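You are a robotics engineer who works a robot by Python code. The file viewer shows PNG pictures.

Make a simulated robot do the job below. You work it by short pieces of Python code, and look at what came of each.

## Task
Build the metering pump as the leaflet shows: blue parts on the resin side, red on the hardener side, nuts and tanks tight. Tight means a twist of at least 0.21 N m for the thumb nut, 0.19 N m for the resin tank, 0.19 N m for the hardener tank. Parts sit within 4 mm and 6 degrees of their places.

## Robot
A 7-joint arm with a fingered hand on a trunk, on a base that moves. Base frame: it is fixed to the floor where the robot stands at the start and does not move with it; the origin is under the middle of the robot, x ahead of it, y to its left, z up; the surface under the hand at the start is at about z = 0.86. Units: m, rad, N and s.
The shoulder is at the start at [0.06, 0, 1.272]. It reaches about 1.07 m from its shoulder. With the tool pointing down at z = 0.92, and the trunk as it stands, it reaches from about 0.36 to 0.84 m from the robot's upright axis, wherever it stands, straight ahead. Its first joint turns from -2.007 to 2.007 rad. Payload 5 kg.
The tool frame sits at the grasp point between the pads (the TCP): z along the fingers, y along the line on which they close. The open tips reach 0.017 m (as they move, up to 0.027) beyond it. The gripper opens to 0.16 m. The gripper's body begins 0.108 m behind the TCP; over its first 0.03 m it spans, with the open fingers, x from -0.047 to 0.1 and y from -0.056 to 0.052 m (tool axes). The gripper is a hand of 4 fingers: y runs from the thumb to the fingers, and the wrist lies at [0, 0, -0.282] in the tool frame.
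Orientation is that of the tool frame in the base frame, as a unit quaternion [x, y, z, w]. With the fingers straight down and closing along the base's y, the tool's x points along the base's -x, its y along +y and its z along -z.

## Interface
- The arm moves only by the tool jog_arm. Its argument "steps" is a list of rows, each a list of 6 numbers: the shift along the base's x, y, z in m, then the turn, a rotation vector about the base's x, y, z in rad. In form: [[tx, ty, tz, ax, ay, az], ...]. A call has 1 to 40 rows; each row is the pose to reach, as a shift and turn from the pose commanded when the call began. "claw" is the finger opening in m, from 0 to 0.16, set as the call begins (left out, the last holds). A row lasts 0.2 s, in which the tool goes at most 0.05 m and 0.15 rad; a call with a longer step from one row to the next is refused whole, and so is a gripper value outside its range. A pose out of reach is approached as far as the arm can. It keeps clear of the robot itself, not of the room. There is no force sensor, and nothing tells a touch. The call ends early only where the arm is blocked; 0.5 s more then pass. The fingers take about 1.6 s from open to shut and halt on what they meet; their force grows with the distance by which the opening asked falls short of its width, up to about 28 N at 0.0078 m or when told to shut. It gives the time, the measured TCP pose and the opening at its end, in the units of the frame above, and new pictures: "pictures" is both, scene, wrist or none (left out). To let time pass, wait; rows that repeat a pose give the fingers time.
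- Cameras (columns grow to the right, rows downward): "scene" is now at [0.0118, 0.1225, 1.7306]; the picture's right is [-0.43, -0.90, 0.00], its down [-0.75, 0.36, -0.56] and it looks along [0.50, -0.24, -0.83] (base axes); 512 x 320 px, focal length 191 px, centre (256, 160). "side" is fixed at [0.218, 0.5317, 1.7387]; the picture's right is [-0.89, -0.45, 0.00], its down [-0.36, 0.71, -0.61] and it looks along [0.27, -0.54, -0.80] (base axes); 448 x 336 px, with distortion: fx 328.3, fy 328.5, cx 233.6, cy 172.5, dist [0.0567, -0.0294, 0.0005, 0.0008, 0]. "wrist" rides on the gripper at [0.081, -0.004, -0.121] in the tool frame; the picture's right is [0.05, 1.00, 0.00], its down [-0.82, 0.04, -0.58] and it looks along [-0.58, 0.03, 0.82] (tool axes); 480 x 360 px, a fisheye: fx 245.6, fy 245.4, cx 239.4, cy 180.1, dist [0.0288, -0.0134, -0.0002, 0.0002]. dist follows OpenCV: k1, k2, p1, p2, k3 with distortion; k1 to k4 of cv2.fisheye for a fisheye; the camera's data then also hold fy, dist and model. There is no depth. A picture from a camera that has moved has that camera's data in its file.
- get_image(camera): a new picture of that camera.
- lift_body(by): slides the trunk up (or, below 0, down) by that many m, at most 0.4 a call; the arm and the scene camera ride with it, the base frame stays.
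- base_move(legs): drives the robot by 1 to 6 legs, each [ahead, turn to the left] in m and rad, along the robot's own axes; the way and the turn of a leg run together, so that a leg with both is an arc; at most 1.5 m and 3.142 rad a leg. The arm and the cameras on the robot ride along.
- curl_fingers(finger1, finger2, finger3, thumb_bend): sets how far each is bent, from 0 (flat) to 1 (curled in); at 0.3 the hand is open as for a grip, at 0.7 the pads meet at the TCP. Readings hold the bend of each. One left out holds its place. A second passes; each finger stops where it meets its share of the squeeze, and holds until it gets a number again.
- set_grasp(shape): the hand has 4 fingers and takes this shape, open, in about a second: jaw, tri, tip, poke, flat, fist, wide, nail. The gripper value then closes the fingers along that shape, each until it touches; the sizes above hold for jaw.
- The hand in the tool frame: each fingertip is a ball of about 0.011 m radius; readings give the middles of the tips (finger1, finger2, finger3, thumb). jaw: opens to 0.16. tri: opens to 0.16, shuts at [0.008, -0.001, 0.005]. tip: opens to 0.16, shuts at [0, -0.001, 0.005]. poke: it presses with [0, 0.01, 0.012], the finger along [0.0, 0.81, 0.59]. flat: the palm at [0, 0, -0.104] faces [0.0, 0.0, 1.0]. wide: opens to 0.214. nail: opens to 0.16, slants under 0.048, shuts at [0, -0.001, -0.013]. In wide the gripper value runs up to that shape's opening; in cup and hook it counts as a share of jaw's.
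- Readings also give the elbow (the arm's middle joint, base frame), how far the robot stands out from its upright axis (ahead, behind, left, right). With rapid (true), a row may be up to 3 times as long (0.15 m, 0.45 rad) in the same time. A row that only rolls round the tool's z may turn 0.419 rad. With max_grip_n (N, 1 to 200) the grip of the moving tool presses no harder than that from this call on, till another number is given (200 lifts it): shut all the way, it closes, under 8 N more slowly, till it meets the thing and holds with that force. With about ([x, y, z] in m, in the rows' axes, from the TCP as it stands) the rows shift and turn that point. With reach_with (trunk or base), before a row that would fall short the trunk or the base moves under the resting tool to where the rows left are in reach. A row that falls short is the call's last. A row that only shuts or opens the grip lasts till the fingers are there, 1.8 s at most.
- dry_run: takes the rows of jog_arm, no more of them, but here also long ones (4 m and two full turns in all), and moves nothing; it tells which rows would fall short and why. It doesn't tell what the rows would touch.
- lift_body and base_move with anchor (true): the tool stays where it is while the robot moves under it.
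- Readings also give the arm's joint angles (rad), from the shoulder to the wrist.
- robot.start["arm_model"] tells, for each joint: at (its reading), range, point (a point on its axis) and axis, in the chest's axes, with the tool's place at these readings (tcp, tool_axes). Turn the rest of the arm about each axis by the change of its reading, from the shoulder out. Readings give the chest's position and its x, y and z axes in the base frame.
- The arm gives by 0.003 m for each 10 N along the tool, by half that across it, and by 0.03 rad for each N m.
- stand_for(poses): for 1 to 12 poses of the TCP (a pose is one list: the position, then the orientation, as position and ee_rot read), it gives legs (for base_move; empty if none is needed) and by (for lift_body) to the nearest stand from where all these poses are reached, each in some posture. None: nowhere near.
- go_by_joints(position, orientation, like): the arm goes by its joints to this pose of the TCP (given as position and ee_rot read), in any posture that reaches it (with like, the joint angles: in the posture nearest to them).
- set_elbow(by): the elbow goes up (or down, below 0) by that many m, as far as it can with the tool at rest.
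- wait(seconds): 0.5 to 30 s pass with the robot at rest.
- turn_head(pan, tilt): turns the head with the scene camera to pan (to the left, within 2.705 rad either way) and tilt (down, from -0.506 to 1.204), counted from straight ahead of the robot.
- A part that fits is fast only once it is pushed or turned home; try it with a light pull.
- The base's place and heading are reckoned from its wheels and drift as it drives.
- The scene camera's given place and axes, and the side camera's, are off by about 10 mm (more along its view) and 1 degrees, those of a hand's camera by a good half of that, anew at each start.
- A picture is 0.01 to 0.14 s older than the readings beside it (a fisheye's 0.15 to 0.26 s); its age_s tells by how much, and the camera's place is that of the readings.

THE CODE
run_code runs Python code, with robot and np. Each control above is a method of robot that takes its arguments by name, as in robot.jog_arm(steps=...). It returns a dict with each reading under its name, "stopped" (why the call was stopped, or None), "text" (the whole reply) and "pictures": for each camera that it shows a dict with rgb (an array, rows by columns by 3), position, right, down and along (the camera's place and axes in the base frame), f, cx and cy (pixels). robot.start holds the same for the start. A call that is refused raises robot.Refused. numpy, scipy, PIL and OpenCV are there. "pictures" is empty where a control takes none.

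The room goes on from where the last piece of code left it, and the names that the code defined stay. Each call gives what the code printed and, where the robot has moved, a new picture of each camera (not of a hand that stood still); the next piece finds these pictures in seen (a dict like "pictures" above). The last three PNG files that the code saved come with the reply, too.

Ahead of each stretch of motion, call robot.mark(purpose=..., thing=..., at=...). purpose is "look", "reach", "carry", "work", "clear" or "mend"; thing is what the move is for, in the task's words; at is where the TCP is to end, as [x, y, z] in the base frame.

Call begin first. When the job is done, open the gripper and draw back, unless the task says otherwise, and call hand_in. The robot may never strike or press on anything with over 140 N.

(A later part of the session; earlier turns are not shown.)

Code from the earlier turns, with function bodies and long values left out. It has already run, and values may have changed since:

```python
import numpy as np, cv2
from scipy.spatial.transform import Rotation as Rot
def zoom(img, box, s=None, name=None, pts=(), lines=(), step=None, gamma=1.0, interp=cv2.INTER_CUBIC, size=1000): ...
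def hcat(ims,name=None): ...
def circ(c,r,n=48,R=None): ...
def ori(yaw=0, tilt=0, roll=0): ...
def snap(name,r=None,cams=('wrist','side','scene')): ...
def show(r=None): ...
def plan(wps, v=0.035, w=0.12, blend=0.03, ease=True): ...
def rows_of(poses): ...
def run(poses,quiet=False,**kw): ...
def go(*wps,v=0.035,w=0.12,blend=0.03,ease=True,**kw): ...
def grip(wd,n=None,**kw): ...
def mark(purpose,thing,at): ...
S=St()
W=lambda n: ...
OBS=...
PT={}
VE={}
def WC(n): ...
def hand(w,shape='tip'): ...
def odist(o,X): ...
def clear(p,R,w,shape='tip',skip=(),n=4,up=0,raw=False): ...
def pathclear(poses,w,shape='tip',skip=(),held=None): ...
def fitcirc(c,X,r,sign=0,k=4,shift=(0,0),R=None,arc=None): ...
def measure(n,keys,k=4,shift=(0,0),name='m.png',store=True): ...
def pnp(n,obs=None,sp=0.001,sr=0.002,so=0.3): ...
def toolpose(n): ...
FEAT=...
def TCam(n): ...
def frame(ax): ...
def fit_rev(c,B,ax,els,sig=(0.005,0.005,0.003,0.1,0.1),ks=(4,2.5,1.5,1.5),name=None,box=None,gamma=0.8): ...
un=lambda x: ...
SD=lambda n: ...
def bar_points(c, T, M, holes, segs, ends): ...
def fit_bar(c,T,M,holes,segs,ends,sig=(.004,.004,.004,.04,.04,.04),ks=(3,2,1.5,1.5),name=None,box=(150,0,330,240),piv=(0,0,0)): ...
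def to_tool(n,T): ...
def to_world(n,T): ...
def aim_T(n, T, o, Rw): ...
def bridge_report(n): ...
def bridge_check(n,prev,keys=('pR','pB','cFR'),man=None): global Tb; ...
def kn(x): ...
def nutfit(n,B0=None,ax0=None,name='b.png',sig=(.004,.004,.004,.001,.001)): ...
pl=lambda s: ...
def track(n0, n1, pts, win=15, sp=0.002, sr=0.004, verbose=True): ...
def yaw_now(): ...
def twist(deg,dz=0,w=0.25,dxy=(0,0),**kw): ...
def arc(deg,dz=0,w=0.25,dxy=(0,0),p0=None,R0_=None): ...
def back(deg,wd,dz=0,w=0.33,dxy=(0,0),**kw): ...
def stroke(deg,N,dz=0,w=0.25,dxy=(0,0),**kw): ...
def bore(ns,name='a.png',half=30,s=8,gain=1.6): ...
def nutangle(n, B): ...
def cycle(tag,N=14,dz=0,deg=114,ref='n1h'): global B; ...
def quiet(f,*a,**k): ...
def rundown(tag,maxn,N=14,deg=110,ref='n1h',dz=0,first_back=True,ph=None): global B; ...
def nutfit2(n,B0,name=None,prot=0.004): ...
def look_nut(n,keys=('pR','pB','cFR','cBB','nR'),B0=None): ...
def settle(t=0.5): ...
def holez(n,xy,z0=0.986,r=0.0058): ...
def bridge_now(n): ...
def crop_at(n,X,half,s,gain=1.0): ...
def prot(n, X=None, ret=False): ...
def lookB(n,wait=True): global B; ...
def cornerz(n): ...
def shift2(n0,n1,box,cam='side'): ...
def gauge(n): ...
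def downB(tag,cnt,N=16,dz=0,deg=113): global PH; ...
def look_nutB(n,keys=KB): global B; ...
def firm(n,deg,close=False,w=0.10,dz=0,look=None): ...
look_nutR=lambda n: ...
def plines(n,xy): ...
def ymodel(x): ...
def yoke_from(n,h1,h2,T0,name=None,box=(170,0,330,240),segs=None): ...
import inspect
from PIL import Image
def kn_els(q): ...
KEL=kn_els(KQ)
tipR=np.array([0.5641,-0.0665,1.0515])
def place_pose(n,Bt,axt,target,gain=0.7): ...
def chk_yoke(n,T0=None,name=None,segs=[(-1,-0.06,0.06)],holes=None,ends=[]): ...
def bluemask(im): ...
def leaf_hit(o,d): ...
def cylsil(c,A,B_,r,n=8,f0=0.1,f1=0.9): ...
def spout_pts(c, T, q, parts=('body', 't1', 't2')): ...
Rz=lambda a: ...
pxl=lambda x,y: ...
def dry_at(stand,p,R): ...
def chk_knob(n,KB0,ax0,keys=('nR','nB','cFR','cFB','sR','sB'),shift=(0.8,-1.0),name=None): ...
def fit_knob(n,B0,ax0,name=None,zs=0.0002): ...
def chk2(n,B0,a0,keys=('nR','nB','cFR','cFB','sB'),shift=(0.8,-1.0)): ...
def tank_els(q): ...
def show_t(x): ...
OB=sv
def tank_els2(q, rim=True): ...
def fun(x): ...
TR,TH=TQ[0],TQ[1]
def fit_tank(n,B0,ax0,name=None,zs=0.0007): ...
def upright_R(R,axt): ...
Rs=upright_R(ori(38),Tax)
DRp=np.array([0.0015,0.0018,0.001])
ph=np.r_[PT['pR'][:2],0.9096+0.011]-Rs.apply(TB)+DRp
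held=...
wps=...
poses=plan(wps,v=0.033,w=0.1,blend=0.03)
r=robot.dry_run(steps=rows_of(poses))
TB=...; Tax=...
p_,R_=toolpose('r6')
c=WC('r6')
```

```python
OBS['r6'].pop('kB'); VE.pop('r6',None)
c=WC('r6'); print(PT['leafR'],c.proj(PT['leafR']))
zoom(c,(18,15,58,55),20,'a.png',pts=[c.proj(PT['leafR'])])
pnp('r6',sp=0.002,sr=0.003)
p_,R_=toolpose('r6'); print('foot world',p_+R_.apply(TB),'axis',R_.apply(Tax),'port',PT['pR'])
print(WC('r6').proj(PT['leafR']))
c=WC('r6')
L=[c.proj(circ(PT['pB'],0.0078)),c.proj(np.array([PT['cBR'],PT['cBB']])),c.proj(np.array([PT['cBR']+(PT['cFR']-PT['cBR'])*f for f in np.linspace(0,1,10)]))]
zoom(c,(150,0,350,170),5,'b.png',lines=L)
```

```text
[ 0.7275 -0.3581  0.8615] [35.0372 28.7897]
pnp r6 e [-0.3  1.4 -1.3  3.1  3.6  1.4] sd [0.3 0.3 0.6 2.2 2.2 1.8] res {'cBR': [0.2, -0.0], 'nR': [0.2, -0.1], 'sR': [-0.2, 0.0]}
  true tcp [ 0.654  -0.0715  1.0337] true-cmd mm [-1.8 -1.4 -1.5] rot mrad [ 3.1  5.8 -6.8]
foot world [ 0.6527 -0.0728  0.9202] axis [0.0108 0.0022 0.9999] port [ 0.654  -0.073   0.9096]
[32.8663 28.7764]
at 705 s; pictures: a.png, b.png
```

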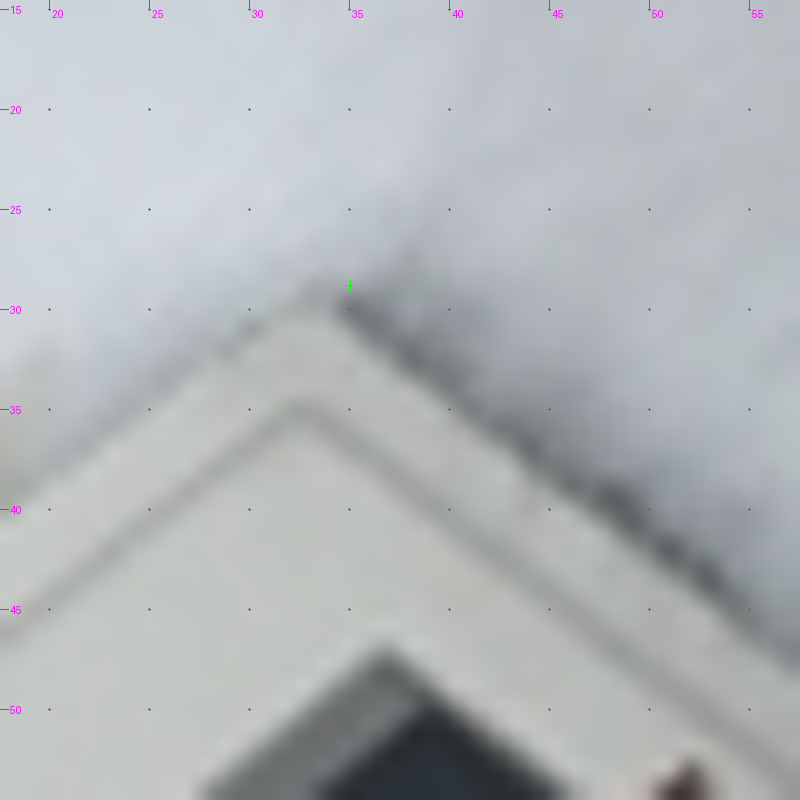

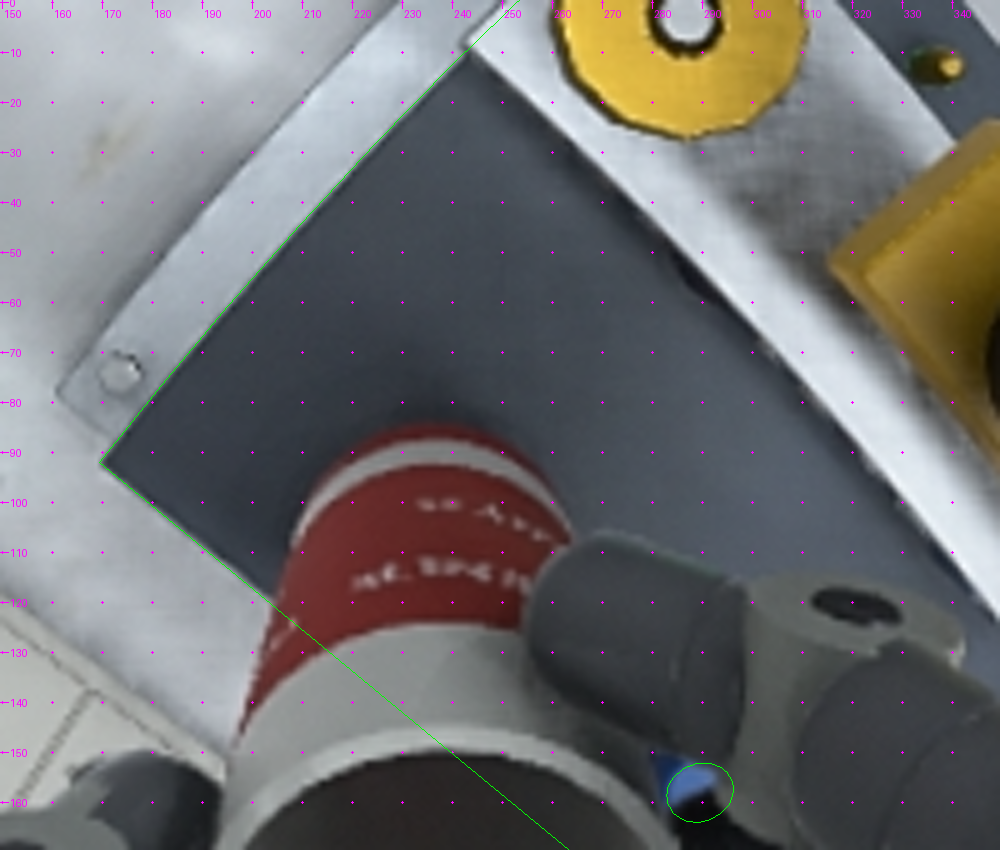

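```python
portR=np.array([0.6541,-0.0729,0.9096]); portB=np.array([0.6591,0.0111,0.9096])
p1,R1=place_pose('r6',TB,Tax,np.r_[portR[:2],0.9115],gain=0.8); print((p1-S.cp)*1000)
go((p1,R1),v=0.004)
settle(); snap('r7')
def chk_tank(n,B0,a0,keys=('cBR','nR','sR'),shift=(-2,-0.7),name=None):
    OBS[n]={}; quiet(measure,n,list(keys),k=2.5,shift=shift,name='m.png'); pnp(n,sp=0.002,sr=0.003)
    b,a=fit_tank(n,B0,a0,name,zs=0.002); p_,R_=toolpose(n); print('foot world',p_+R_.apply(b),'axis',R_.apply(a)); return b,a
TB,Tax=chk_tank('r7',TB,Tax)
```

```text
[ 0.4653 -0.287  -8.7101]
t=706.2 stop None p [ 0.6531 -0.0719  1.0265] err mm [-3.1 -1.5  0. ] rot err mrad [-4.1  2.3 -7.7] w 0.0344 bend [0.68, 0.59, 0.69, 0.58]
   tips [[0.03, 0.0164, 0.0049], [0.0003, 0.0309, 0.0066], [-0.0298, 0.013, 0.0076], [-0.0002, -0.0381, 0.0046]] J [0.962, 0.637, 0.941, 2.129, -0.981, 0.899, -1.998] chest [0.1568, -0.0006, 1.2752]
pnp r7 e [-0.1  0.1 -0.7  0.1 -0.2  1. ] sd [0.5 0.4 0.6 2.9 2.9 1.8] res {'cBR': [0.0, 0.0], 'nR': [-0.0, -0.0]}
  true tcp [ 0.654  -0.0711  1.0243] true-cmd mm [-2.3 -0.7 -2.2] rot mrad [-3.7  4.8 -7. ]
r7 grip [ 0.0007 -0.0009  0.0024] foot [ 0.0005 -0.0035  0.1134] ax [ 0.0017  0.0234 -0.9997] res 0.14
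foot world [ 0.6538 -0.073   0.9108] axis [0.0009 0.0071 1.    ]
at 707 s; pictures: scene, wrist, side, m.png
```

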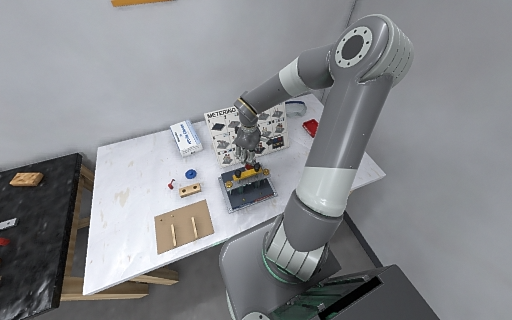

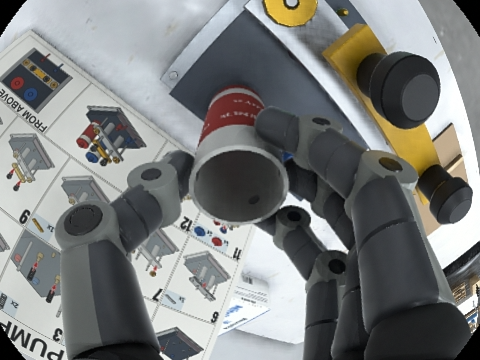

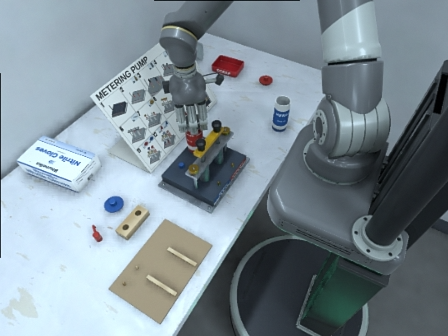

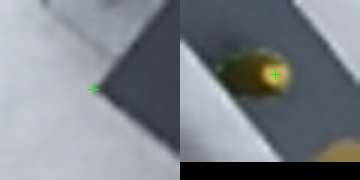

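```python
c=WC('r6')
B,ax,im=fit_rev(c,np.r_[tipR[:2],1.039],[0,0,1],KEL,sig=(0.001,0.001,0.001,0.02,0.02))
f=fitcirc(c,B+ax*0.0325,0.0092,0,3); PT['kR']=c.atz(f[0],1.0712); FEAT['kR']=('c',0.009,0); print(PT['kR'])
TB,Tax=chk_tank('r7',TB,Tax,keys=('cBR','nR','kR'))
mark('work','hardener tank',S.cp+[0,0,-0.012])
go((S.cp+[0.0002,0,-0.007],None),v=0.0025)
settle(); snap('r8')
TB,Tax=chk_tank('r8',TB,Tax,keys=('cBR','nR','kR'))
```

```text
fit B [ 0.5649 -0.0671  1.0392] ax [-0.0127  0.0176  0.9998] sd [0.1 0.1 0.2 4.3 4.1] res 0.31
[ 0.5645 -0.0661  1.0712]
pnp r7 e [ 0.1  0.2 -0.7 -0.8  1.   1. ] sd [0.2 0.4 0.4 2.2 1.5 1.8] res {'cBR': [0.1, -0.0], 'nR': [-0.1, -0.1], 'kR': [-0.0, 0.0]}
  true tcp [ 0.6541 -0.0709  1.0243] true-cmd mm [-2.1 -0.6 -2.2] rot mrad [-4.6  6.  -6.9]
r7 grip [ 0.0007 -0.0009  0.0024] foot [ 0.0005 -0.0034  0.1134] ax [ 0.0017  0.023  -0.9997] res 0.14
foot world [ 0.6538 -0.0729  0.9109] axis [0.0023 0.0077 1.    ]
t=707.9 stop None p [ 0.6533 -0.0704  1.0197] err mm [-3.1 -0.   0.2] rot err mrad [-2.8  4.8 -9.6] w 0.0342 bend [0.67, 0.59, 0.69, 0.58]
   tips [[0.0298, 0.0156, 0.0072], [0.0003, 0.0309, 0.0066], [-0.0298, 0.013, 0.0076], [-0.0002, -0.0381, 0.0046]] J [0.948, 0.648, 0.927, 2.129, -0.991, 0.887, -1.983] chest [0.1567, -0.0007, 1.2752]
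pnp r8 e [-0.6  0.4 -2.7 -1.3  1.9  1.5] sd [0.2 0.4 0.4 2.3 1.5 1.8] res {'cBR': [0.2, -0.0], 'nR': [-0.1, -0.1], 'kR': [-0.0, 0.1]}
  true tcp [ 0.6541 -0.0703  1.0183] true-cmd mm [-2.3  0.  -1.2] rot mrad [-5.   5.7 -7.7]
r8 grip [ 0.0008 -0.0009  0.0025] foot [ 0.0001 -0.0033  0.1135] ax [ 0.0058  0.0222 -0.9997] res 0.16
foot world [ 0.6541 -0.072   0.9048] axis [-0.0007  0.0049  1.    ]
at 708 s; pictures: scene, wrist, side, m.png
```

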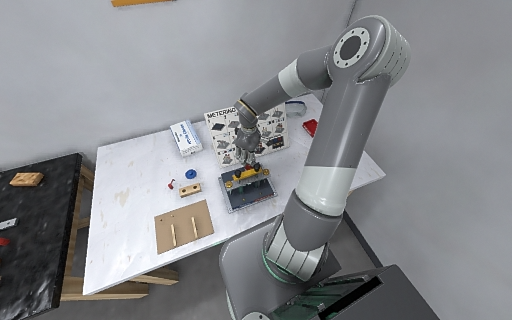

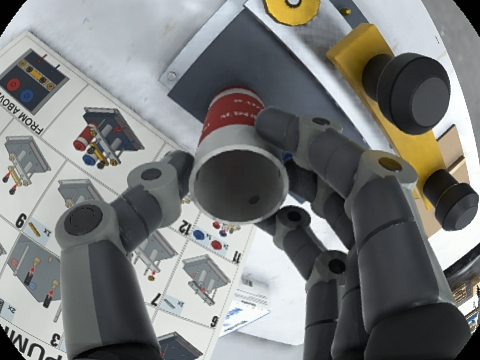

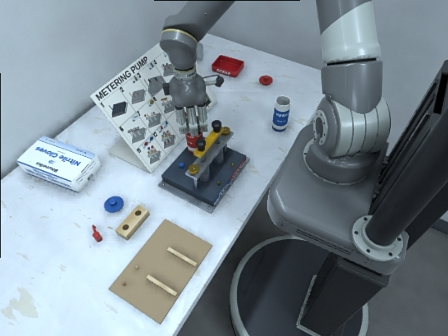

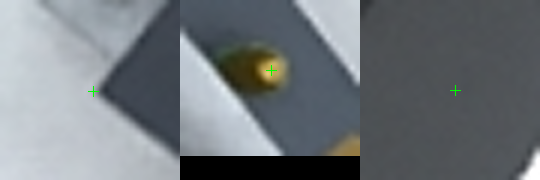

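```python
go((S.cp+[0,-0.0004,-0.0025],None),v=0.0025)
settle(); snap('r9')
TB,Tax=chk_tank('r9',TB,Tax,keys=('cBR','nR','kR'))
import dis
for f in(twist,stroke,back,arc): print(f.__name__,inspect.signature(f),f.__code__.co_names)
```

```text
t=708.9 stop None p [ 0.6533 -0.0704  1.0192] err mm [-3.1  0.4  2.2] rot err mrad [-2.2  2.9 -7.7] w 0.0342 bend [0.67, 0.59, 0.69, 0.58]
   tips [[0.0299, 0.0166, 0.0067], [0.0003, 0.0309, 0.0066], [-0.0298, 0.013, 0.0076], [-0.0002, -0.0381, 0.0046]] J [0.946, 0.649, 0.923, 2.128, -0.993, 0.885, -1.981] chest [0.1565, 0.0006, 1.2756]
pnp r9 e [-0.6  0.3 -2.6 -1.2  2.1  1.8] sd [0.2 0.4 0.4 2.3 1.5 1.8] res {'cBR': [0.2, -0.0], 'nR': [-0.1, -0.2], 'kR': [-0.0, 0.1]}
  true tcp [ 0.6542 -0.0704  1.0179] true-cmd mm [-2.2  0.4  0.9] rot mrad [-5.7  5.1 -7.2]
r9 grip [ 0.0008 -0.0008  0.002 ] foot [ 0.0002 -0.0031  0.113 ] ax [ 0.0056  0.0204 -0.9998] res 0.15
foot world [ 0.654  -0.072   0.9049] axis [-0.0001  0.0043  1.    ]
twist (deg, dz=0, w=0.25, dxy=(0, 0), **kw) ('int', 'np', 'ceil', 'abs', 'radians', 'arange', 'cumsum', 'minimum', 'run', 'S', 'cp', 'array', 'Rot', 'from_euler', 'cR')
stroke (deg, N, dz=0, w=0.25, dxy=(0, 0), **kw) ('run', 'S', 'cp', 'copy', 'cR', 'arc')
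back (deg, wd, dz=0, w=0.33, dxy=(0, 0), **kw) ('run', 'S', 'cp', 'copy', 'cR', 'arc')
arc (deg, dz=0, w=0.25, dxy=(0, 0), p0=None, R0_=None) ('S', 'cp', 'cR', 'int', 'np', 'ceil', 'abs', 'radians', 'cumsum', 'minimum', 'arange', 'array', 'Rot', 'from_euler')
at 709 s; pictures: scene, wrist, side, m.png
```

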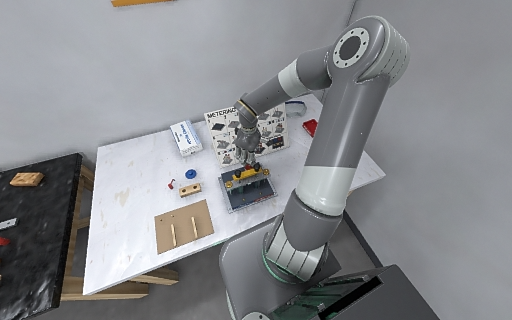

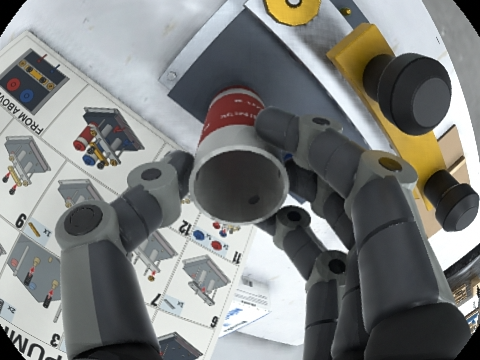

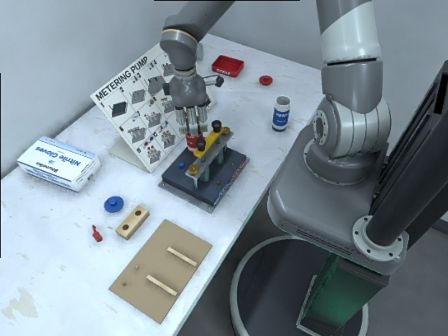

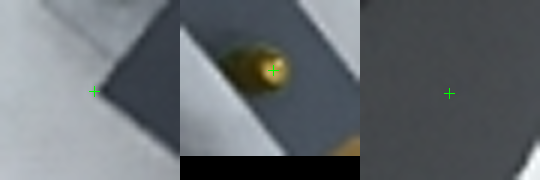

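```python
def arc_about(C,deg,dz=0,w=0.14,p0=None,R0_=None,dzf=None):
    p0=S.cp if p0 is None else p0; R0_=S.cR if R0_ is None else R0_
    a=np.radians(abs(deg)); n=int(np.ceil(a/w))+1
    inc=np.minimum(np.minimum(np.arange(1,n+1),np.arange(n,0,-1)),2.0); inc=inc/inc.sum()
    while inc.max()*a>w:
        n+=1; inc=np.minimum(np.minimum(np.arange(1,n+1),np.arange(n,0,-1)),2.0); inc=inc/inc.sum()
    out=[]
    for f in np.cumsum(inc):
        Rz_=Rot.from_euler('z',np.radians(deg)*f); d=p0-np.r_[C[:2],p0[2]]
        out.append((np.r_[C[:2],p0[2]]+Rz_.apply(d)+[0,0,dz*f if dzf is None else dzf(f)],Rz_*R0_))
    return out
G=TB+Tax*(TH-0.013); CR=S.cp+S.cR.apply(G); print(CR)
poses=arc_about(CR,-105,dz=0.0003)
print(pathclear([(p+[-0.002,0,0],R) for p,R in poses],0.05,'jaw',skip=('port',)))
run(poses); settle(); snap('r10')
Image.fromarray(W('r10').rgb).resize((960,720),Image.LANCZOS).save('a.png')
TB,Tax=fit_tank('r10',TB,Tax,'b.png',zs=0.002)
```

```text
[ 0.6563 -0.0719  1.015 ]
yoke/f1@0 11 knobR/th@14 14 plR/f1@0 26 plRt/f1@0 27 bridge/f1_tip@0 27 of 15 rows
t=712.9 stop None p [ 0.6558 -0.0731  1.0183] err mm [-1.5 -0.7  1. ] rot err mrad [ 1.8 -1.7 -2.8] w 0.0342 bend [0.68, 0.59, 0.69, 0.58]
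   tips [[0.0299, 0.0154, 0.0057], [0.0003, 0.0309, 0.0066], [-0.0298, 0.013, 0.0076], [-0.0002, -0.0381, 0.0046]] J [0.696, 0.499, 0.6, 2.15, -0.651, 0.7, -0.34] chest [0.1569, 0.0005, 1.2752]
r10 grip [ 0.0008 -0.0006  0.002 ] foot [ 0.0005 -0.0031  0.113 ] ax [ 0.0027  0.0228 -0.9997] res 0.15
at 713 s; pictures: scene, wrist, side, a.png, b.png
```

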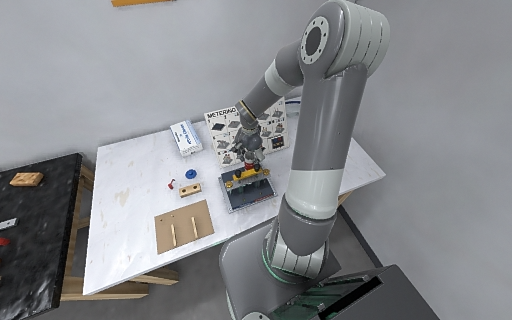

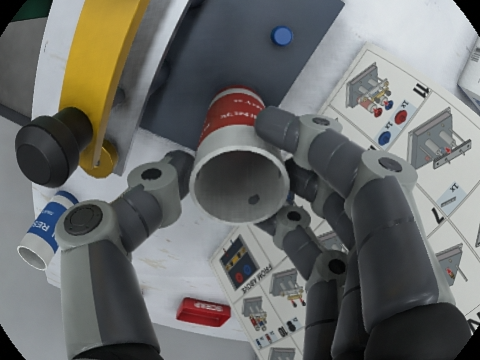

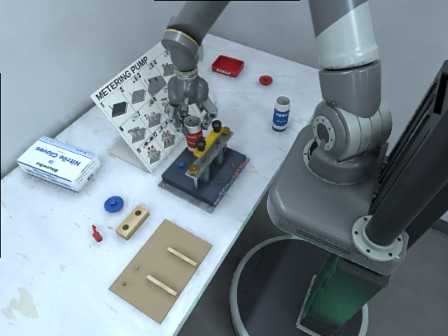

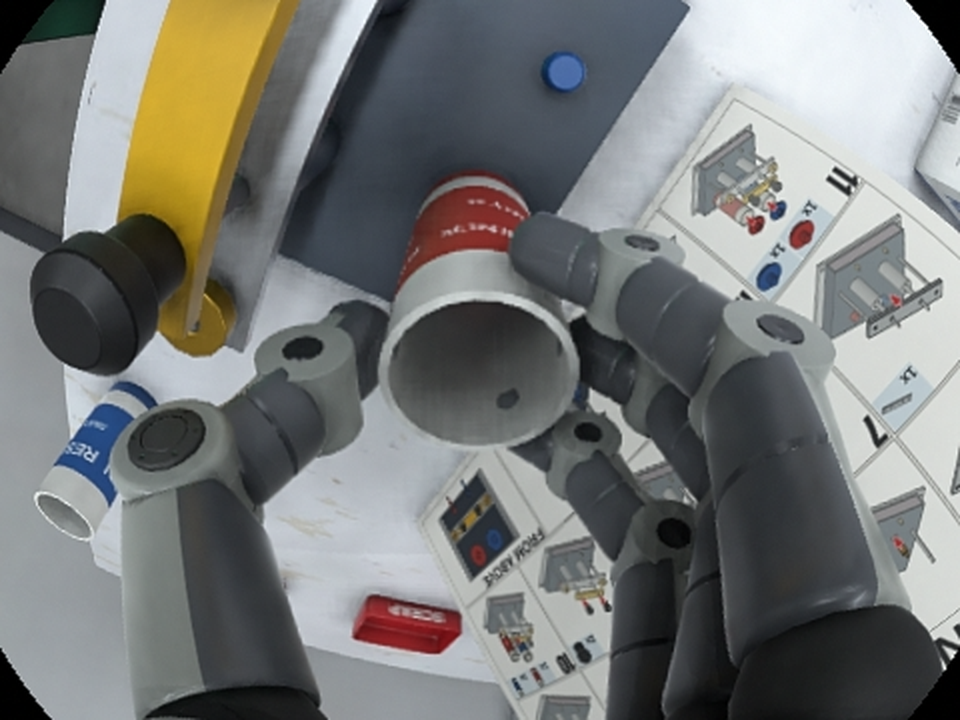

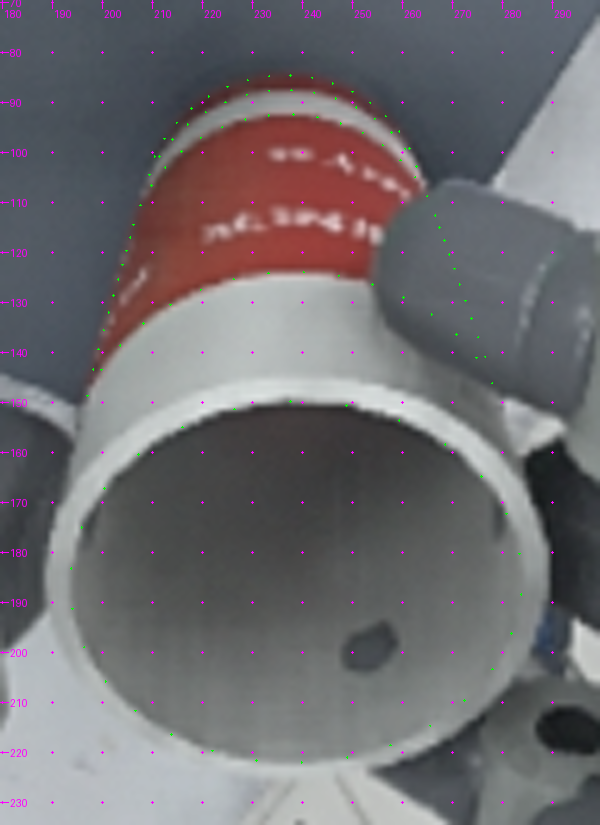

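```python
TB,Tax=chk_tank('r10',TB,Tax,keys=('pB','cBB','kR','cBR'),shift=(0,0))
c=WC('r10'); print(c.proj(PT['leafR']),c.proj(PT['cBR']))
zoom(c,(195,245,235,285),15,'a.png',pts=[c.proj(PT['leafR'])])
```

```text
pnp r10 e [ 0.4 -0.1  1.1 -4.7  3.  -4.8] sd [0.3 0.4 0.4 2.8 2.8 2.3] res {'pB': [1.3, -1.5], 'cBB': [-0.4, 0.2], 'kR': [0.1, 0.0], 'cBR': [-1.2, 1.0]}
  true tcp [ 0.6548 -0.0738  1.0186] true-cmd mm [-2.5 -1.5  1.3] rot mrad [-1.9  0.9 -7.4]
r10 grip [ 0.0008 -0.0006  0.002 ] foot [ 0.0005 -0.0031  0.113 ] ax [ 0.0027  0.0228 -0.9997] res 0.15
foot world [ 0.6535 -0.0739  0.9056] axis [0.0043 0.0056 1.    ]
[208.9649 258.3342] [237.7566 168.4131]
at 713 s; pictures: m.png, a.png
```

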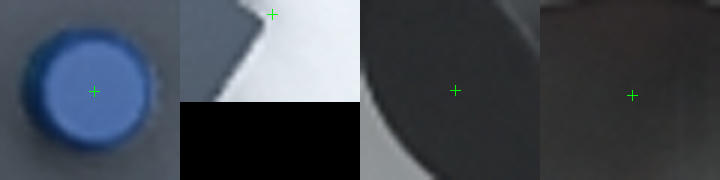

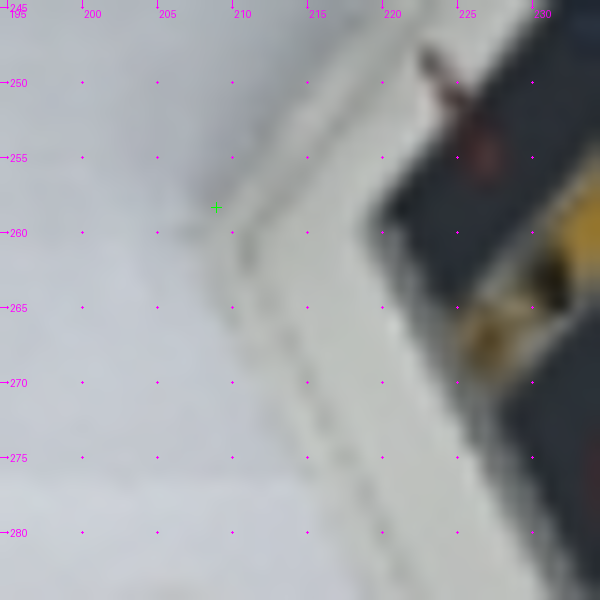

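```python
Z0=S.cp[2]+0.0022
def back_stroke(C,deg,z,wd=0.066,R_end=None):
    p0=S.cp.copy(); dz=z-p0[2]
    first=[(p0+[0,0,dz*0.5],S.cR)]
    poses=first+[(first[0][0],S.cR)]*2+arc_about(C,deg,dz=dz*0.5,w=0.148,p0=first[0][0])
    return run(poses,claw=wd,quiet=True)
def fwd_stroke(C,deg,N,press=0.0,dz=0.0,w=0.14):
    quiet(grip,0.0,N)
    p0=S.cp.copy()
    pre=[(p0,S.cR)]*3+[(p0+[0,0,-press],S.cR)]
    return run(pre+arc_about(C,deg,dz=dz,w=w,p0=pre[-1][0]))
back_stroke(CR,105,Z0); show(); snap('r11')
fwd_stroke(CR,-105,12,press=0.0015,dz=-0.0007); settle(); snap('r12')
TB,Tax=chk_tank('r12',TB,Tax,keys=('pB','cBB','kR'),shift=(0,0),name='b.png')
_=chk_tank('r10',TB,Tax,keys=('pB','cBB','kR'),shift=(0,0))
hcat([zoom(SD(n),(175,105,215,160),10) for n in('r10','r12')],'a.png')
print(shift2('r10','r12',(185,114,202,130)))
```

```text
t=717.0 stop None p [ 0.6532 -0.0712  1.0198] err mm [-3.2 -0.4  0.3] rot err mrad [ 2.9  0.4 -5.3] w 0.0667 bend [0.54, 0.54, 0.54, 0.53]
   tips [[0.0296, 0.0439, 0.0063], [-0.0002, 0.0443, 0.006], [-0.0295, 0.0429, 0.0054], [0.0003, -0.0456, 0.0043]] J [0.965, 0.658, 0.941, 2.129, -1.005, 0.888, -1.981] chest [0.157, 0.0002, 1.275]
t=722.7 stop None p [ 0.656  -0.0726  1.0166] err mm [-1.3 -0.2 -0.7] rot err mrad [ 4.  -5.6 -2.8] w 0.0353 bend [0.67, 0.58, 0.69, 0.58]
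   tips [[0.0294, 0.0179, 0.0061], [0.0002, 0.0335, 0.006], [-0.0303, 0.0127, 0.0067], [0.0001, -0.0381, 0.0036]] J [0.686, 0.497, 0.585, 2.155, -0.642, 0.686, -0.344] chest [0.1572, 0.0001, 1.275]
pnp r12 e [0.5 0.7 0.8 1.3 1.  1. ] sd [0.3 0.3 0.3 2.7 2.5 2.6] res {'pB': [-0.0, -0.1], 'kR': [0.0, 0.0]}
  true tcp [ 0.6546 -0.0741  1.0166] true-cmd mm [-2.7 -1.8 -0.7] rot mrad [ 4.2 -4.5 -2.7]
r12 grip [0.0018 0.0004 0.0003] foot [ 0.0015 -0.0025  0.1113] ax [ 0.002   0.0262 -0.9997] res 0.16
foot world [ 0.6541 -0.0723  0.9053] axis [0.0022 0.0001 1.    ]
pnp r10 e [0.8 0.9 1.5 1.1 0.5 0.5] sd [0.3 0.3 0.3 2.6 2.5 2.5] res {'pB': [0.0, -0.1], 'kR': [0.0, 0.0]}
  true tcp [ 0.6552 -0.0729  1.019 ] true-cmd mm [-2.1 -0.5  1.7] rot mrad [ 3.9 -1.6 -2.1]
r10 grip [ 0.0008 -0.0006  0.002 ] foot [ 0.0005 -0.0031  0.113 ] ax [ 0.0028  0.0224 -0.9997] res 0.15
foot world [ 0.6543 -0.0723  0.9059] axis [ 0.0014 -0.0003  1.    ]
[0.97 0.   0.06]
at 723 s; pictures: scene, wrist, side, b.png, m.png, a.png
```

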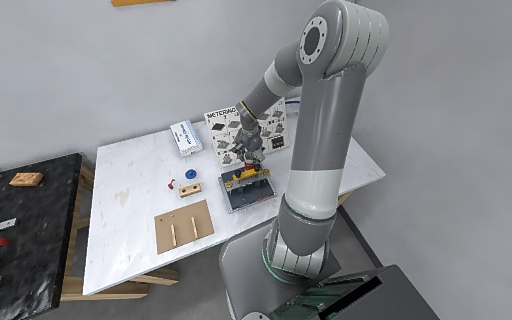

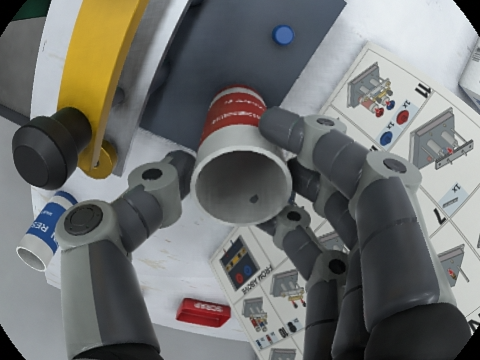

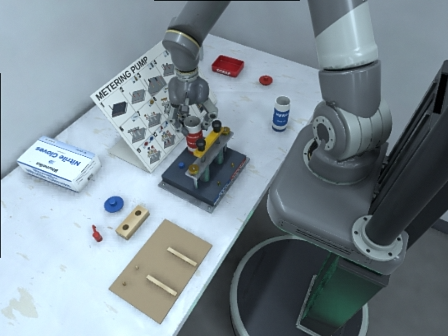

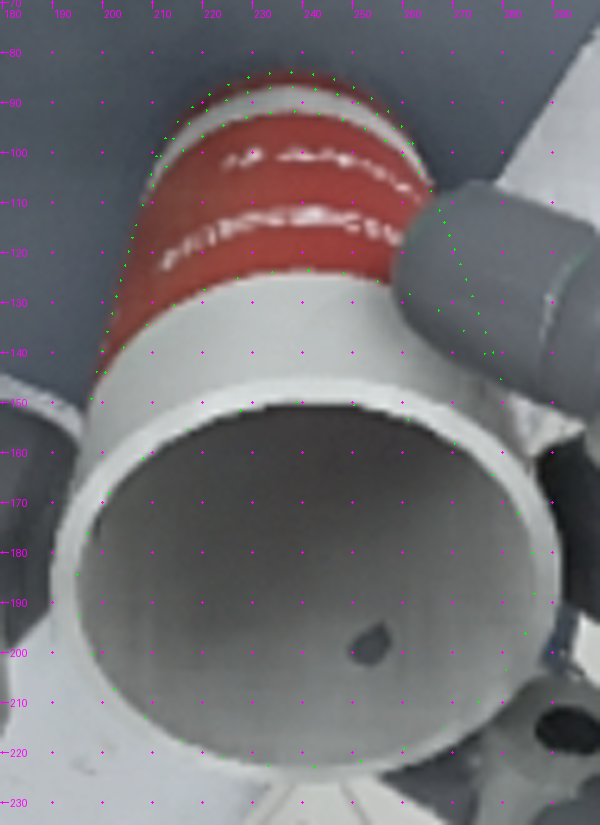

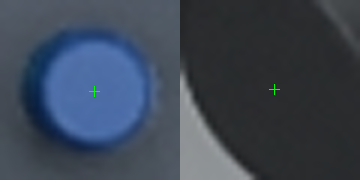

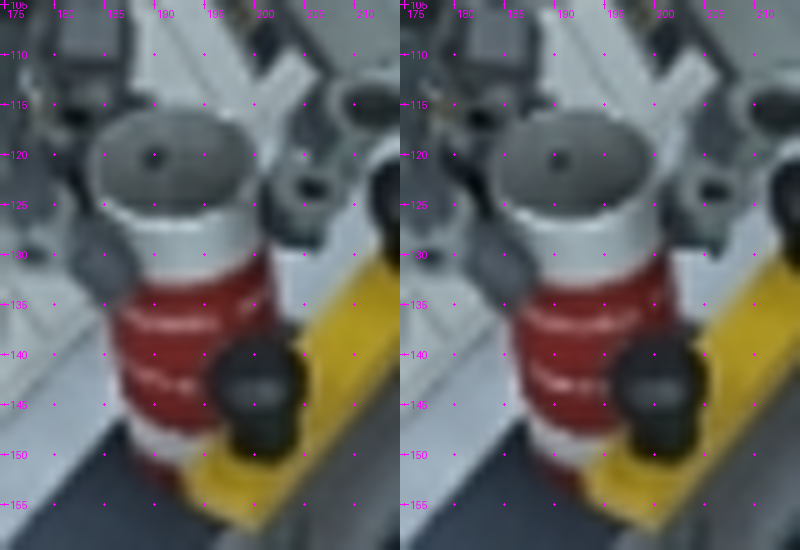

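```python
OB['knobR']=('c',0.5645,-0.0661,0.0143,1.055,1.0655); OB['knobRt']=('c',0.5645,-0.0661,0.0105,1.037,1.0712)
OB['knobB']=('c',0.5694,0.0167,0.0143,1.055,1.0655); OB['knobBt']=('c',0.5694,0.0167,0.0105,1.037,1.0712)
print('yaw        ',' '.join('%3d'%(v%360 if v<-180 else v) for v in range(-300,61,10)))
for z in(1.016,1.02,1.024,1.028,1.04):
    for w_ in(0.052,0.066):
        row=[]
        for yaw in range(-300,61,10):
            R=ori(yaw); p=np.r_[portR[:2],z]
            row.append(int(round(clear(p,R,w_,'jaw',raw=True)*1000)))
        print('%.3f %.3f'%(z,w_),' '.join('%3d'%v for v in row))
t=TCam('r12'); names,H=hand(0.052,'jaw')
L=[]
for nm,h in zip(names,H):
    if nm.startswith('th') or nm.startswith('f1'):
        d=h[:3]-t.pos; F=frame(d/np.linalg.norm(d)); L.append(t.proj(circ(h[:3],h[3],24,F)))
zoom(t,(0,90,480,360),2,'a.png',lines=L[::2],step=0)
```

```text
yaw          60  70  80  90 100 110 120 130 140 150 160 170 -180 -170 -160 -150 -140 -130 -120 -110 -100 -90 -80 -70 -60 -50 -40 -30 -20 -10   0  10  20  30  40  50  60
1.016 0.052  -4   0   3   3   1  -4  -2   6  11  18  27  34  38  44  38  32  27  21  12   2  -4  -4   1  11  21  28  37  45  46  40  33  24  17  12   7  -1  -4
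1.016 0.066  -5  -1   2   2   0  -5  -2   4   9  18  27  32  38  46  38  31  26  19  12   2  -4  -4   1  11  19  27  36  42  48  41  33  24  16  10   5  -2  -5
1.020 0.052  -3   1   4   4   2  -3  -1   6  11  18  27  35  39  45  39  32  29  23  13   4  -2  -2   3  11  22  29  38  46  48  42  33  25  18  12   7  -1  -3
1.020 0.066  -5  -1   3   3   0  -5  -2   5   9  18  27  33  39  47  39  32  27  21  13   4  -2  -2   3  11  20  28  37  43  50  42  33  24  16  10   6  -1  -5
1.024 0.052  -2   2   5   5   3  -2   0   7  12  18  27  34  41  46  40  33  30  24  14   5   0   0   4  13  23  31  38  47  48  42  33  25  19  13   8   0  -2
1.024 0.066  -4   0   4   3   1  -4  -2   6  10  18  27  34  40  48  39  33  28  22  14   5  -1  -1   4  12  21  29  38  45  51  42  33  24  17  11   7  -1  -4
1.028 0.052  -1   3   7   6   4  -1   0   7  13  19  27  34  41  48  41  34  31  25  15   7   2   2   6  14  24  32  39  47  48  41  33  26  19  14   8   1  -1
1.028 0.066  -3   1   4   4   2  -3  -1   6  10  18  27  35  42  49  40  34  29  24  15   6   1   1   5  13  23  30  38  46  50  42  33  25  17  11   7   0  -3
1.040 0.052   2   7  10  10   7   3   3   8  17  22  28  34  41  49  45  39  35  27  19  12   8   8  11  18  26  34  41  48  48  41  35  28  23  18   9   3   2
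1.040 0.066  -1   3   7   7   4  -1   0   7  15  20  28  35  44  52  44  38  32  26  18  10   6   6  10  17  25  31  39  47  50  42  34  27  21  16   8   1  -1
at 723 s; pictures: a.png
```

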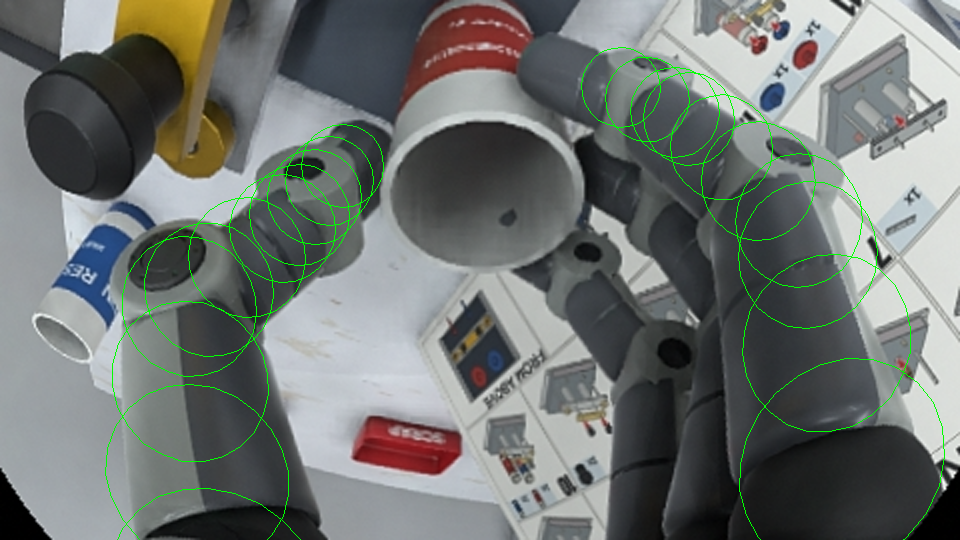

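```python
def unwrap(n,B,ax,hs=np.linspace(0.052,0.088,14),amax=62):
    t=TCam(n); e1=np.array([1.,0,0]); e1=e1-ax*(e1@ax); e1/=np.linalg.norm(e1); e2=np.cross(ax,e1)
    A=np.radians(np.arange(-amax,amax+.1,1.0))
    X=B+ax*hs[:,None,None]+TR*(np.cos(A)[None,:,None]*e1+np.sin(A)[None,:,None]*e2)
    uv=t.proj(X).astype(np.float32); return cv2.remap(t.rgb,uv[...,0],uv[...,1],cv2.INTER_LINEAR)
def slip(n0,n1,T0,T1,ch=1):
    a=unwrap(n0,*T0)[...,ch].astype(np.float32); b=unwrap(n1,*T1)[...,ch].astype(np.float32)
    lo,hi=40,124  # skip the part under the finger
    a=a[:,lo:hi]-cv2.blur(a,(21,5))[:,lo:hi]; b=b[:,lo:hi]-cv2.blur(b,(21,5))[:,lo:hi]; sc=[]
    for s_ in range(-45,46):
        x=a[:,max(0,s_):a.shape[1]+min(0,s_)]; y=b[:,max(0,-s_):a.shape[1]+min(0,-s_)]
        sc.append((x*y).sum()/np.sqrt((x*x).sum()*(y*y).sum()+1e-6))
    i=int(np.argmax(sc)); return i-45,round(float(sc[i]),2)
def lag(): return float((S.R*S.cR.inv()).as_rotvec()[2]*1000)
def yaw_rows(C,y0,y1,z0,z1,w=0.3):
    a=np.radians(abs(y1-y0)); n=int(np.ceil(a/w))
    while True:
        inc=np.minimum(np.minimum(np.arange(1,n+1),np.arange(n,0,-1)),2.0); inc=inc/inc.sum()
        if inc.max()*a<=w: break
        n+=1
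    return [(np.r_[C[:2],z0+(z1-z0)*f],ori(y0+(y1-y0)*f)) for f in np.cumsum(inc)]
CR=np.array([0.6564,-0.0722]); ZG=1.0185; YA,YB=41,-74
def cycle(tag,C,z,N,ya=YA,yb=YB,wd=0.066,w=0.25,keys=('pB','kR'),ycur=None):
    y0=yaw_now() if ycur is None else ycur
    run([(S.cp,S.cR)]*2+[(np.r_[C[:2],z],ori(y0))]+yaw_rows(C,y0,ya,z,z,0.33),claw=wd,quiet=True)
    quiet(grip,0.0,N); run([(S.cp,S.cR)]*3,quiet=True); snap(tag+'s',cams=('wrist','side')); l0=lag(); b0=S.r['bend']
    run(yaw_rows(C,ya,yb,z,z-0.0005,w)+[(np.r_[C[:2],z-0.0005],ori(yb))],quiet=True); snap(tag,cams=('wrist','side'))
    if S.r['stopped']: print('STOPPED')
    B0=np.array([0,0,z-0.9045]); T0=quiet(fit_tank,tag+'s',B0,[0,0,-1],None,0.004); T1=quiet(fit_tank,tag,B0,[0,0,-1],None,0.004)
    OBS[tag]={}; quiet(measure,tag,list(keys),k=3,name=None); quiet(pnp,tag,sp=0.002,sr=0.003); p_,R_=toolpose(tag)
    print(tag,'t %.0f'%S.r['clock'],'lag %.1f -> %.1f'%(l0,lag()),'slip',slip(tag+'s',tag,T0,T1),'foot',(p_+R_.apply(T1[0])).round(4),'in tool',T1[0].round(4),'err',np.round((S.p-S.cp)*1000,1),b0,S.r['bend'])
    return T0,T1
print(yaw_now(), quiet(lambda:5))
```

```text
-66.99628810655558 5
at 723 s; pictures: none, as the robot has not moved
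```

```python
for i in range(2):
    T0,T1=cycle('ra%d'%i,CR,ZG,9)
hcat([zoom(WC(n),(180,70,300,235),4,step=0) for n in('ra1s','ra1')],'a.png')
print(shift2('r12','ra1',(185,114,202,130)))
```

```text
ra0 t 731 lag -6.9 -> -8.3 slip (1, 0.9) foot [ 0.6523 -0.0724  0.9041] in tool [ 0.0014 -0.0002  0.1124] err [-1.3 -0.8 -1.5] [0.66, 0.58, 0.67, 0.57] [0.66, 0.58, 0.68, 0.57]
ra1 t 740 lag -6.9 -> -7.1 slip (-4, 0.76) foot [ 0.6522 -0.0724  0.9036] in tool [-0.0013  0.0005  0.113 ] err [-1.8  1.6  0.4] [0.67, 0.58, 0.65, 0.57] [0.69, 0.58, 0.65, 0.58]
[0.94 0.   0.38]
at 739 s; pictures: scene, wrist, side, a.png
```

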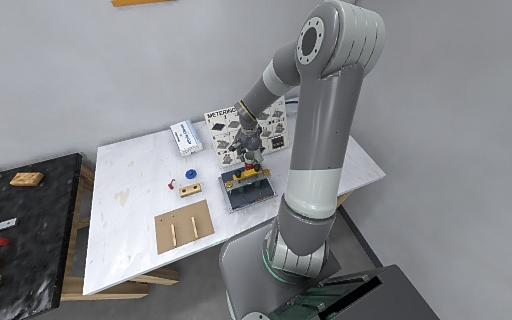

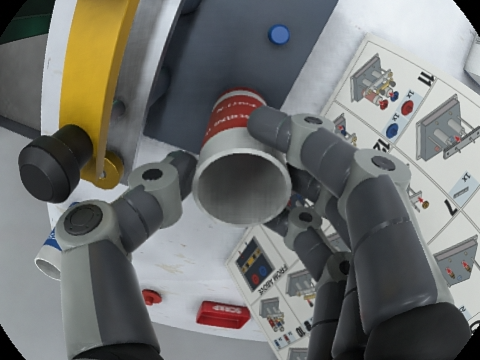

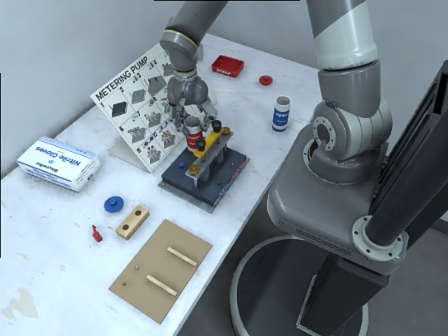

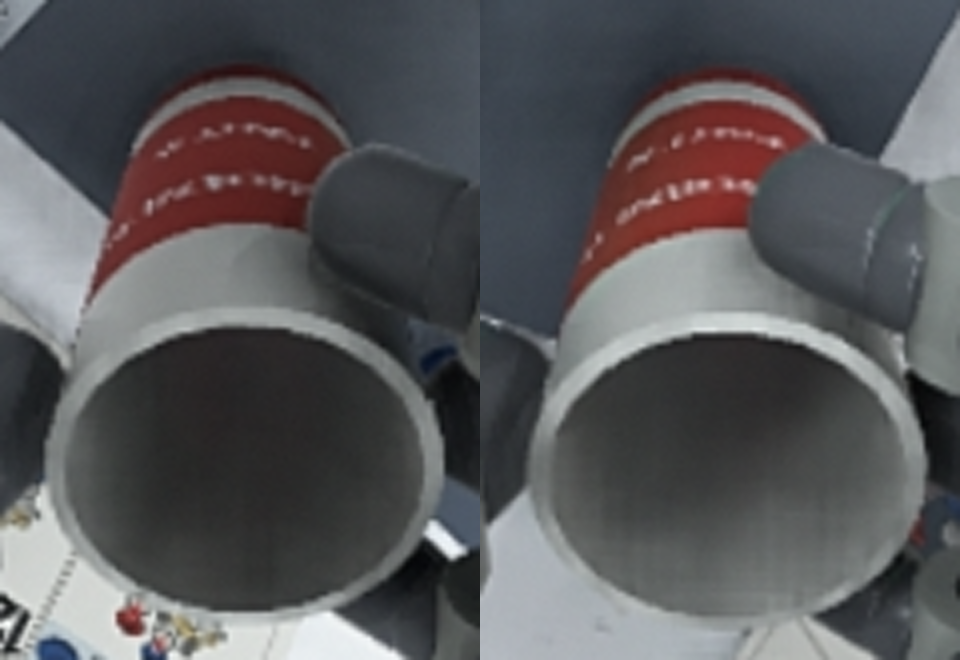

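```python
z=ZG-0.001
for i in range(2,7):
    tag='ra%d'%i
    T0,T1=cycle(tag,CR,z,9); z-=0.0005
    s_=slip(tag+'s',tag,T0,T1)
    if abs(s_[0])>10 or s_[1]<0.5 or lag()>-2.5 or S.r['stopped']: break
hcat([zoom(WC(n),(180,70,300,235),4,step=0) for n in(tag+'s',tag)],'a.png')
print(shift2('r12',tag,(185,114,202,130)))
```

```text
ra2 t 748 lag -6.9 -> -8.3 slip (-2, 0.79) foot [ 0.6526 -0.0724  0.9032] in tool [-0.0002  0.0002  0.1125] err [-1.7 -0.7 -0.3] [0.68, 0.58, 0.65, 0.57] [0.69, 0.58, 0.66, 0.58]
ra3 t 756 lag -6.9 -> -5.5 slip (-1, 0.88) foot [ 0.654  -0.0722  0.9028] in tool [-0.      0.0014  0.1131] err [-2.6 -0.8 -0.4] [0.67, 0.57, 0.66, 0.58] [0.67, 0.57, 0.66, 0.58]
ra4 t 765 lag -6.9 -> -8.3 slip (-1, 0.7) foot [ 0.6528 -0.0724  0.9017] in tool [0.0009 0.0007 0.1135] err [-1.3 -0.6 -0.7] [0.66, 0.57, 0.67, 0.57] [0.67, 0.57, 0.67, 0.58]
ra5 t 773 lag -4.4 -> -1.1 slip (0, 0.86) foot [ 0.6523 -0.0724  0.901 ] in tool [0.0004 0.0003 0.1135] err [-1.7 -1.4 -0. ] [0.66, 0.57, 0.66, 0.57] [0.67, 0.58, 0.67, 0.58]
[0.94 0.12 1.12]
at 773 s; pictures: scene, wrist, side, a.png
```

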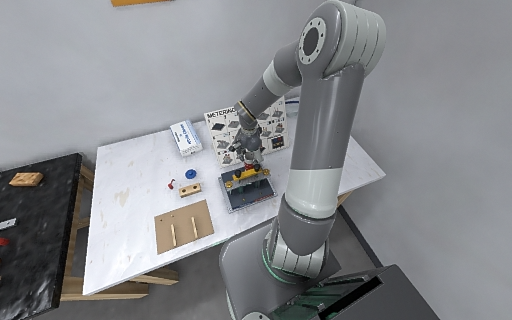

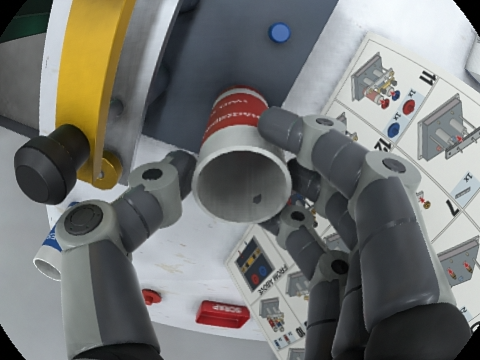

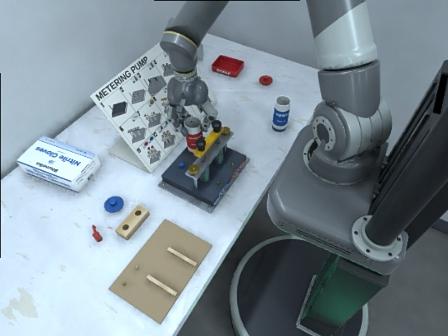

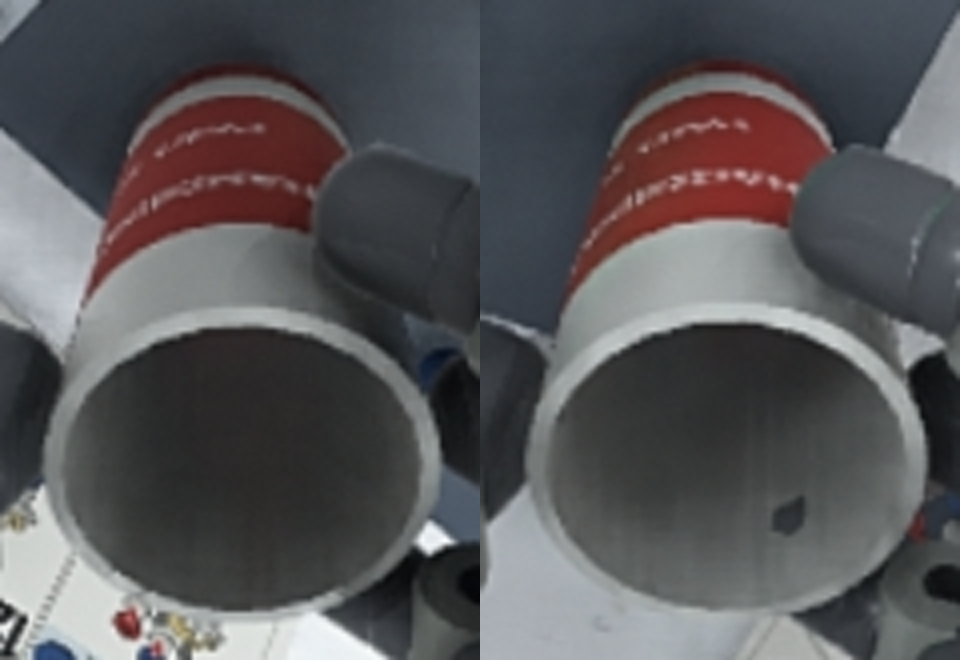

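```python
def regrip(C,z,N,ya,wd=0.066):
    y0=yaw_now()
    run([(S.cp,S.cR)]*2+[(np.r_[C[:2],z],ori(y0))]+yaw_rows(C,y0,ya,z,z,0.33),claw=wd,quiet=True)
    quiet(grip,0.0,N); run([(S.cp,S.cR)]*3,quiet=True)
def step_turn(tag,C,z,deg,ref,Tref,w=0.12):
    y0=yaw_now(); run(yaw_rows(C,y0,y0+deg,z,z,w),quiet=True); snap(tag,cams=('wrist','side'))
    T1=quiet(fit_tank,tag,Tref[0],Tref[1],None,0.004)
    print(tag,'yaw %.0f lag %.1f'%(yaw_now(),lag()),'slip',slip(ref,tag,Tref,T1),'J7',S.r['joint angles'][6],S.r['bend'],np.round((S.p-S.cp)*1000,1))
    return T1
z=S.cp[2]
regrip(CR,z,9,YA); snap('rb0'); Tb=quiet(fit_tank,'rb0',T1[0],[0,0,-1],None,0.004); print('lag',lag())
T1=step_turn('rb1',CR,z,-30,'rb0',Tb)
hcat([zoom(WC(n),(180,70,300,235),4,step=0) for n in('rb0','rb1')],'a.png')
```

```text
lag -5.062801302183154
rb1 yaw 11 lag -7.8 slip (-2, 0.71) J7 -1.515 [0.69, 0.58, 0.65, 0.58] [-3.  -0.6 -2.3]
at 781 s; pictures: scene, wrist, side, a.png
```

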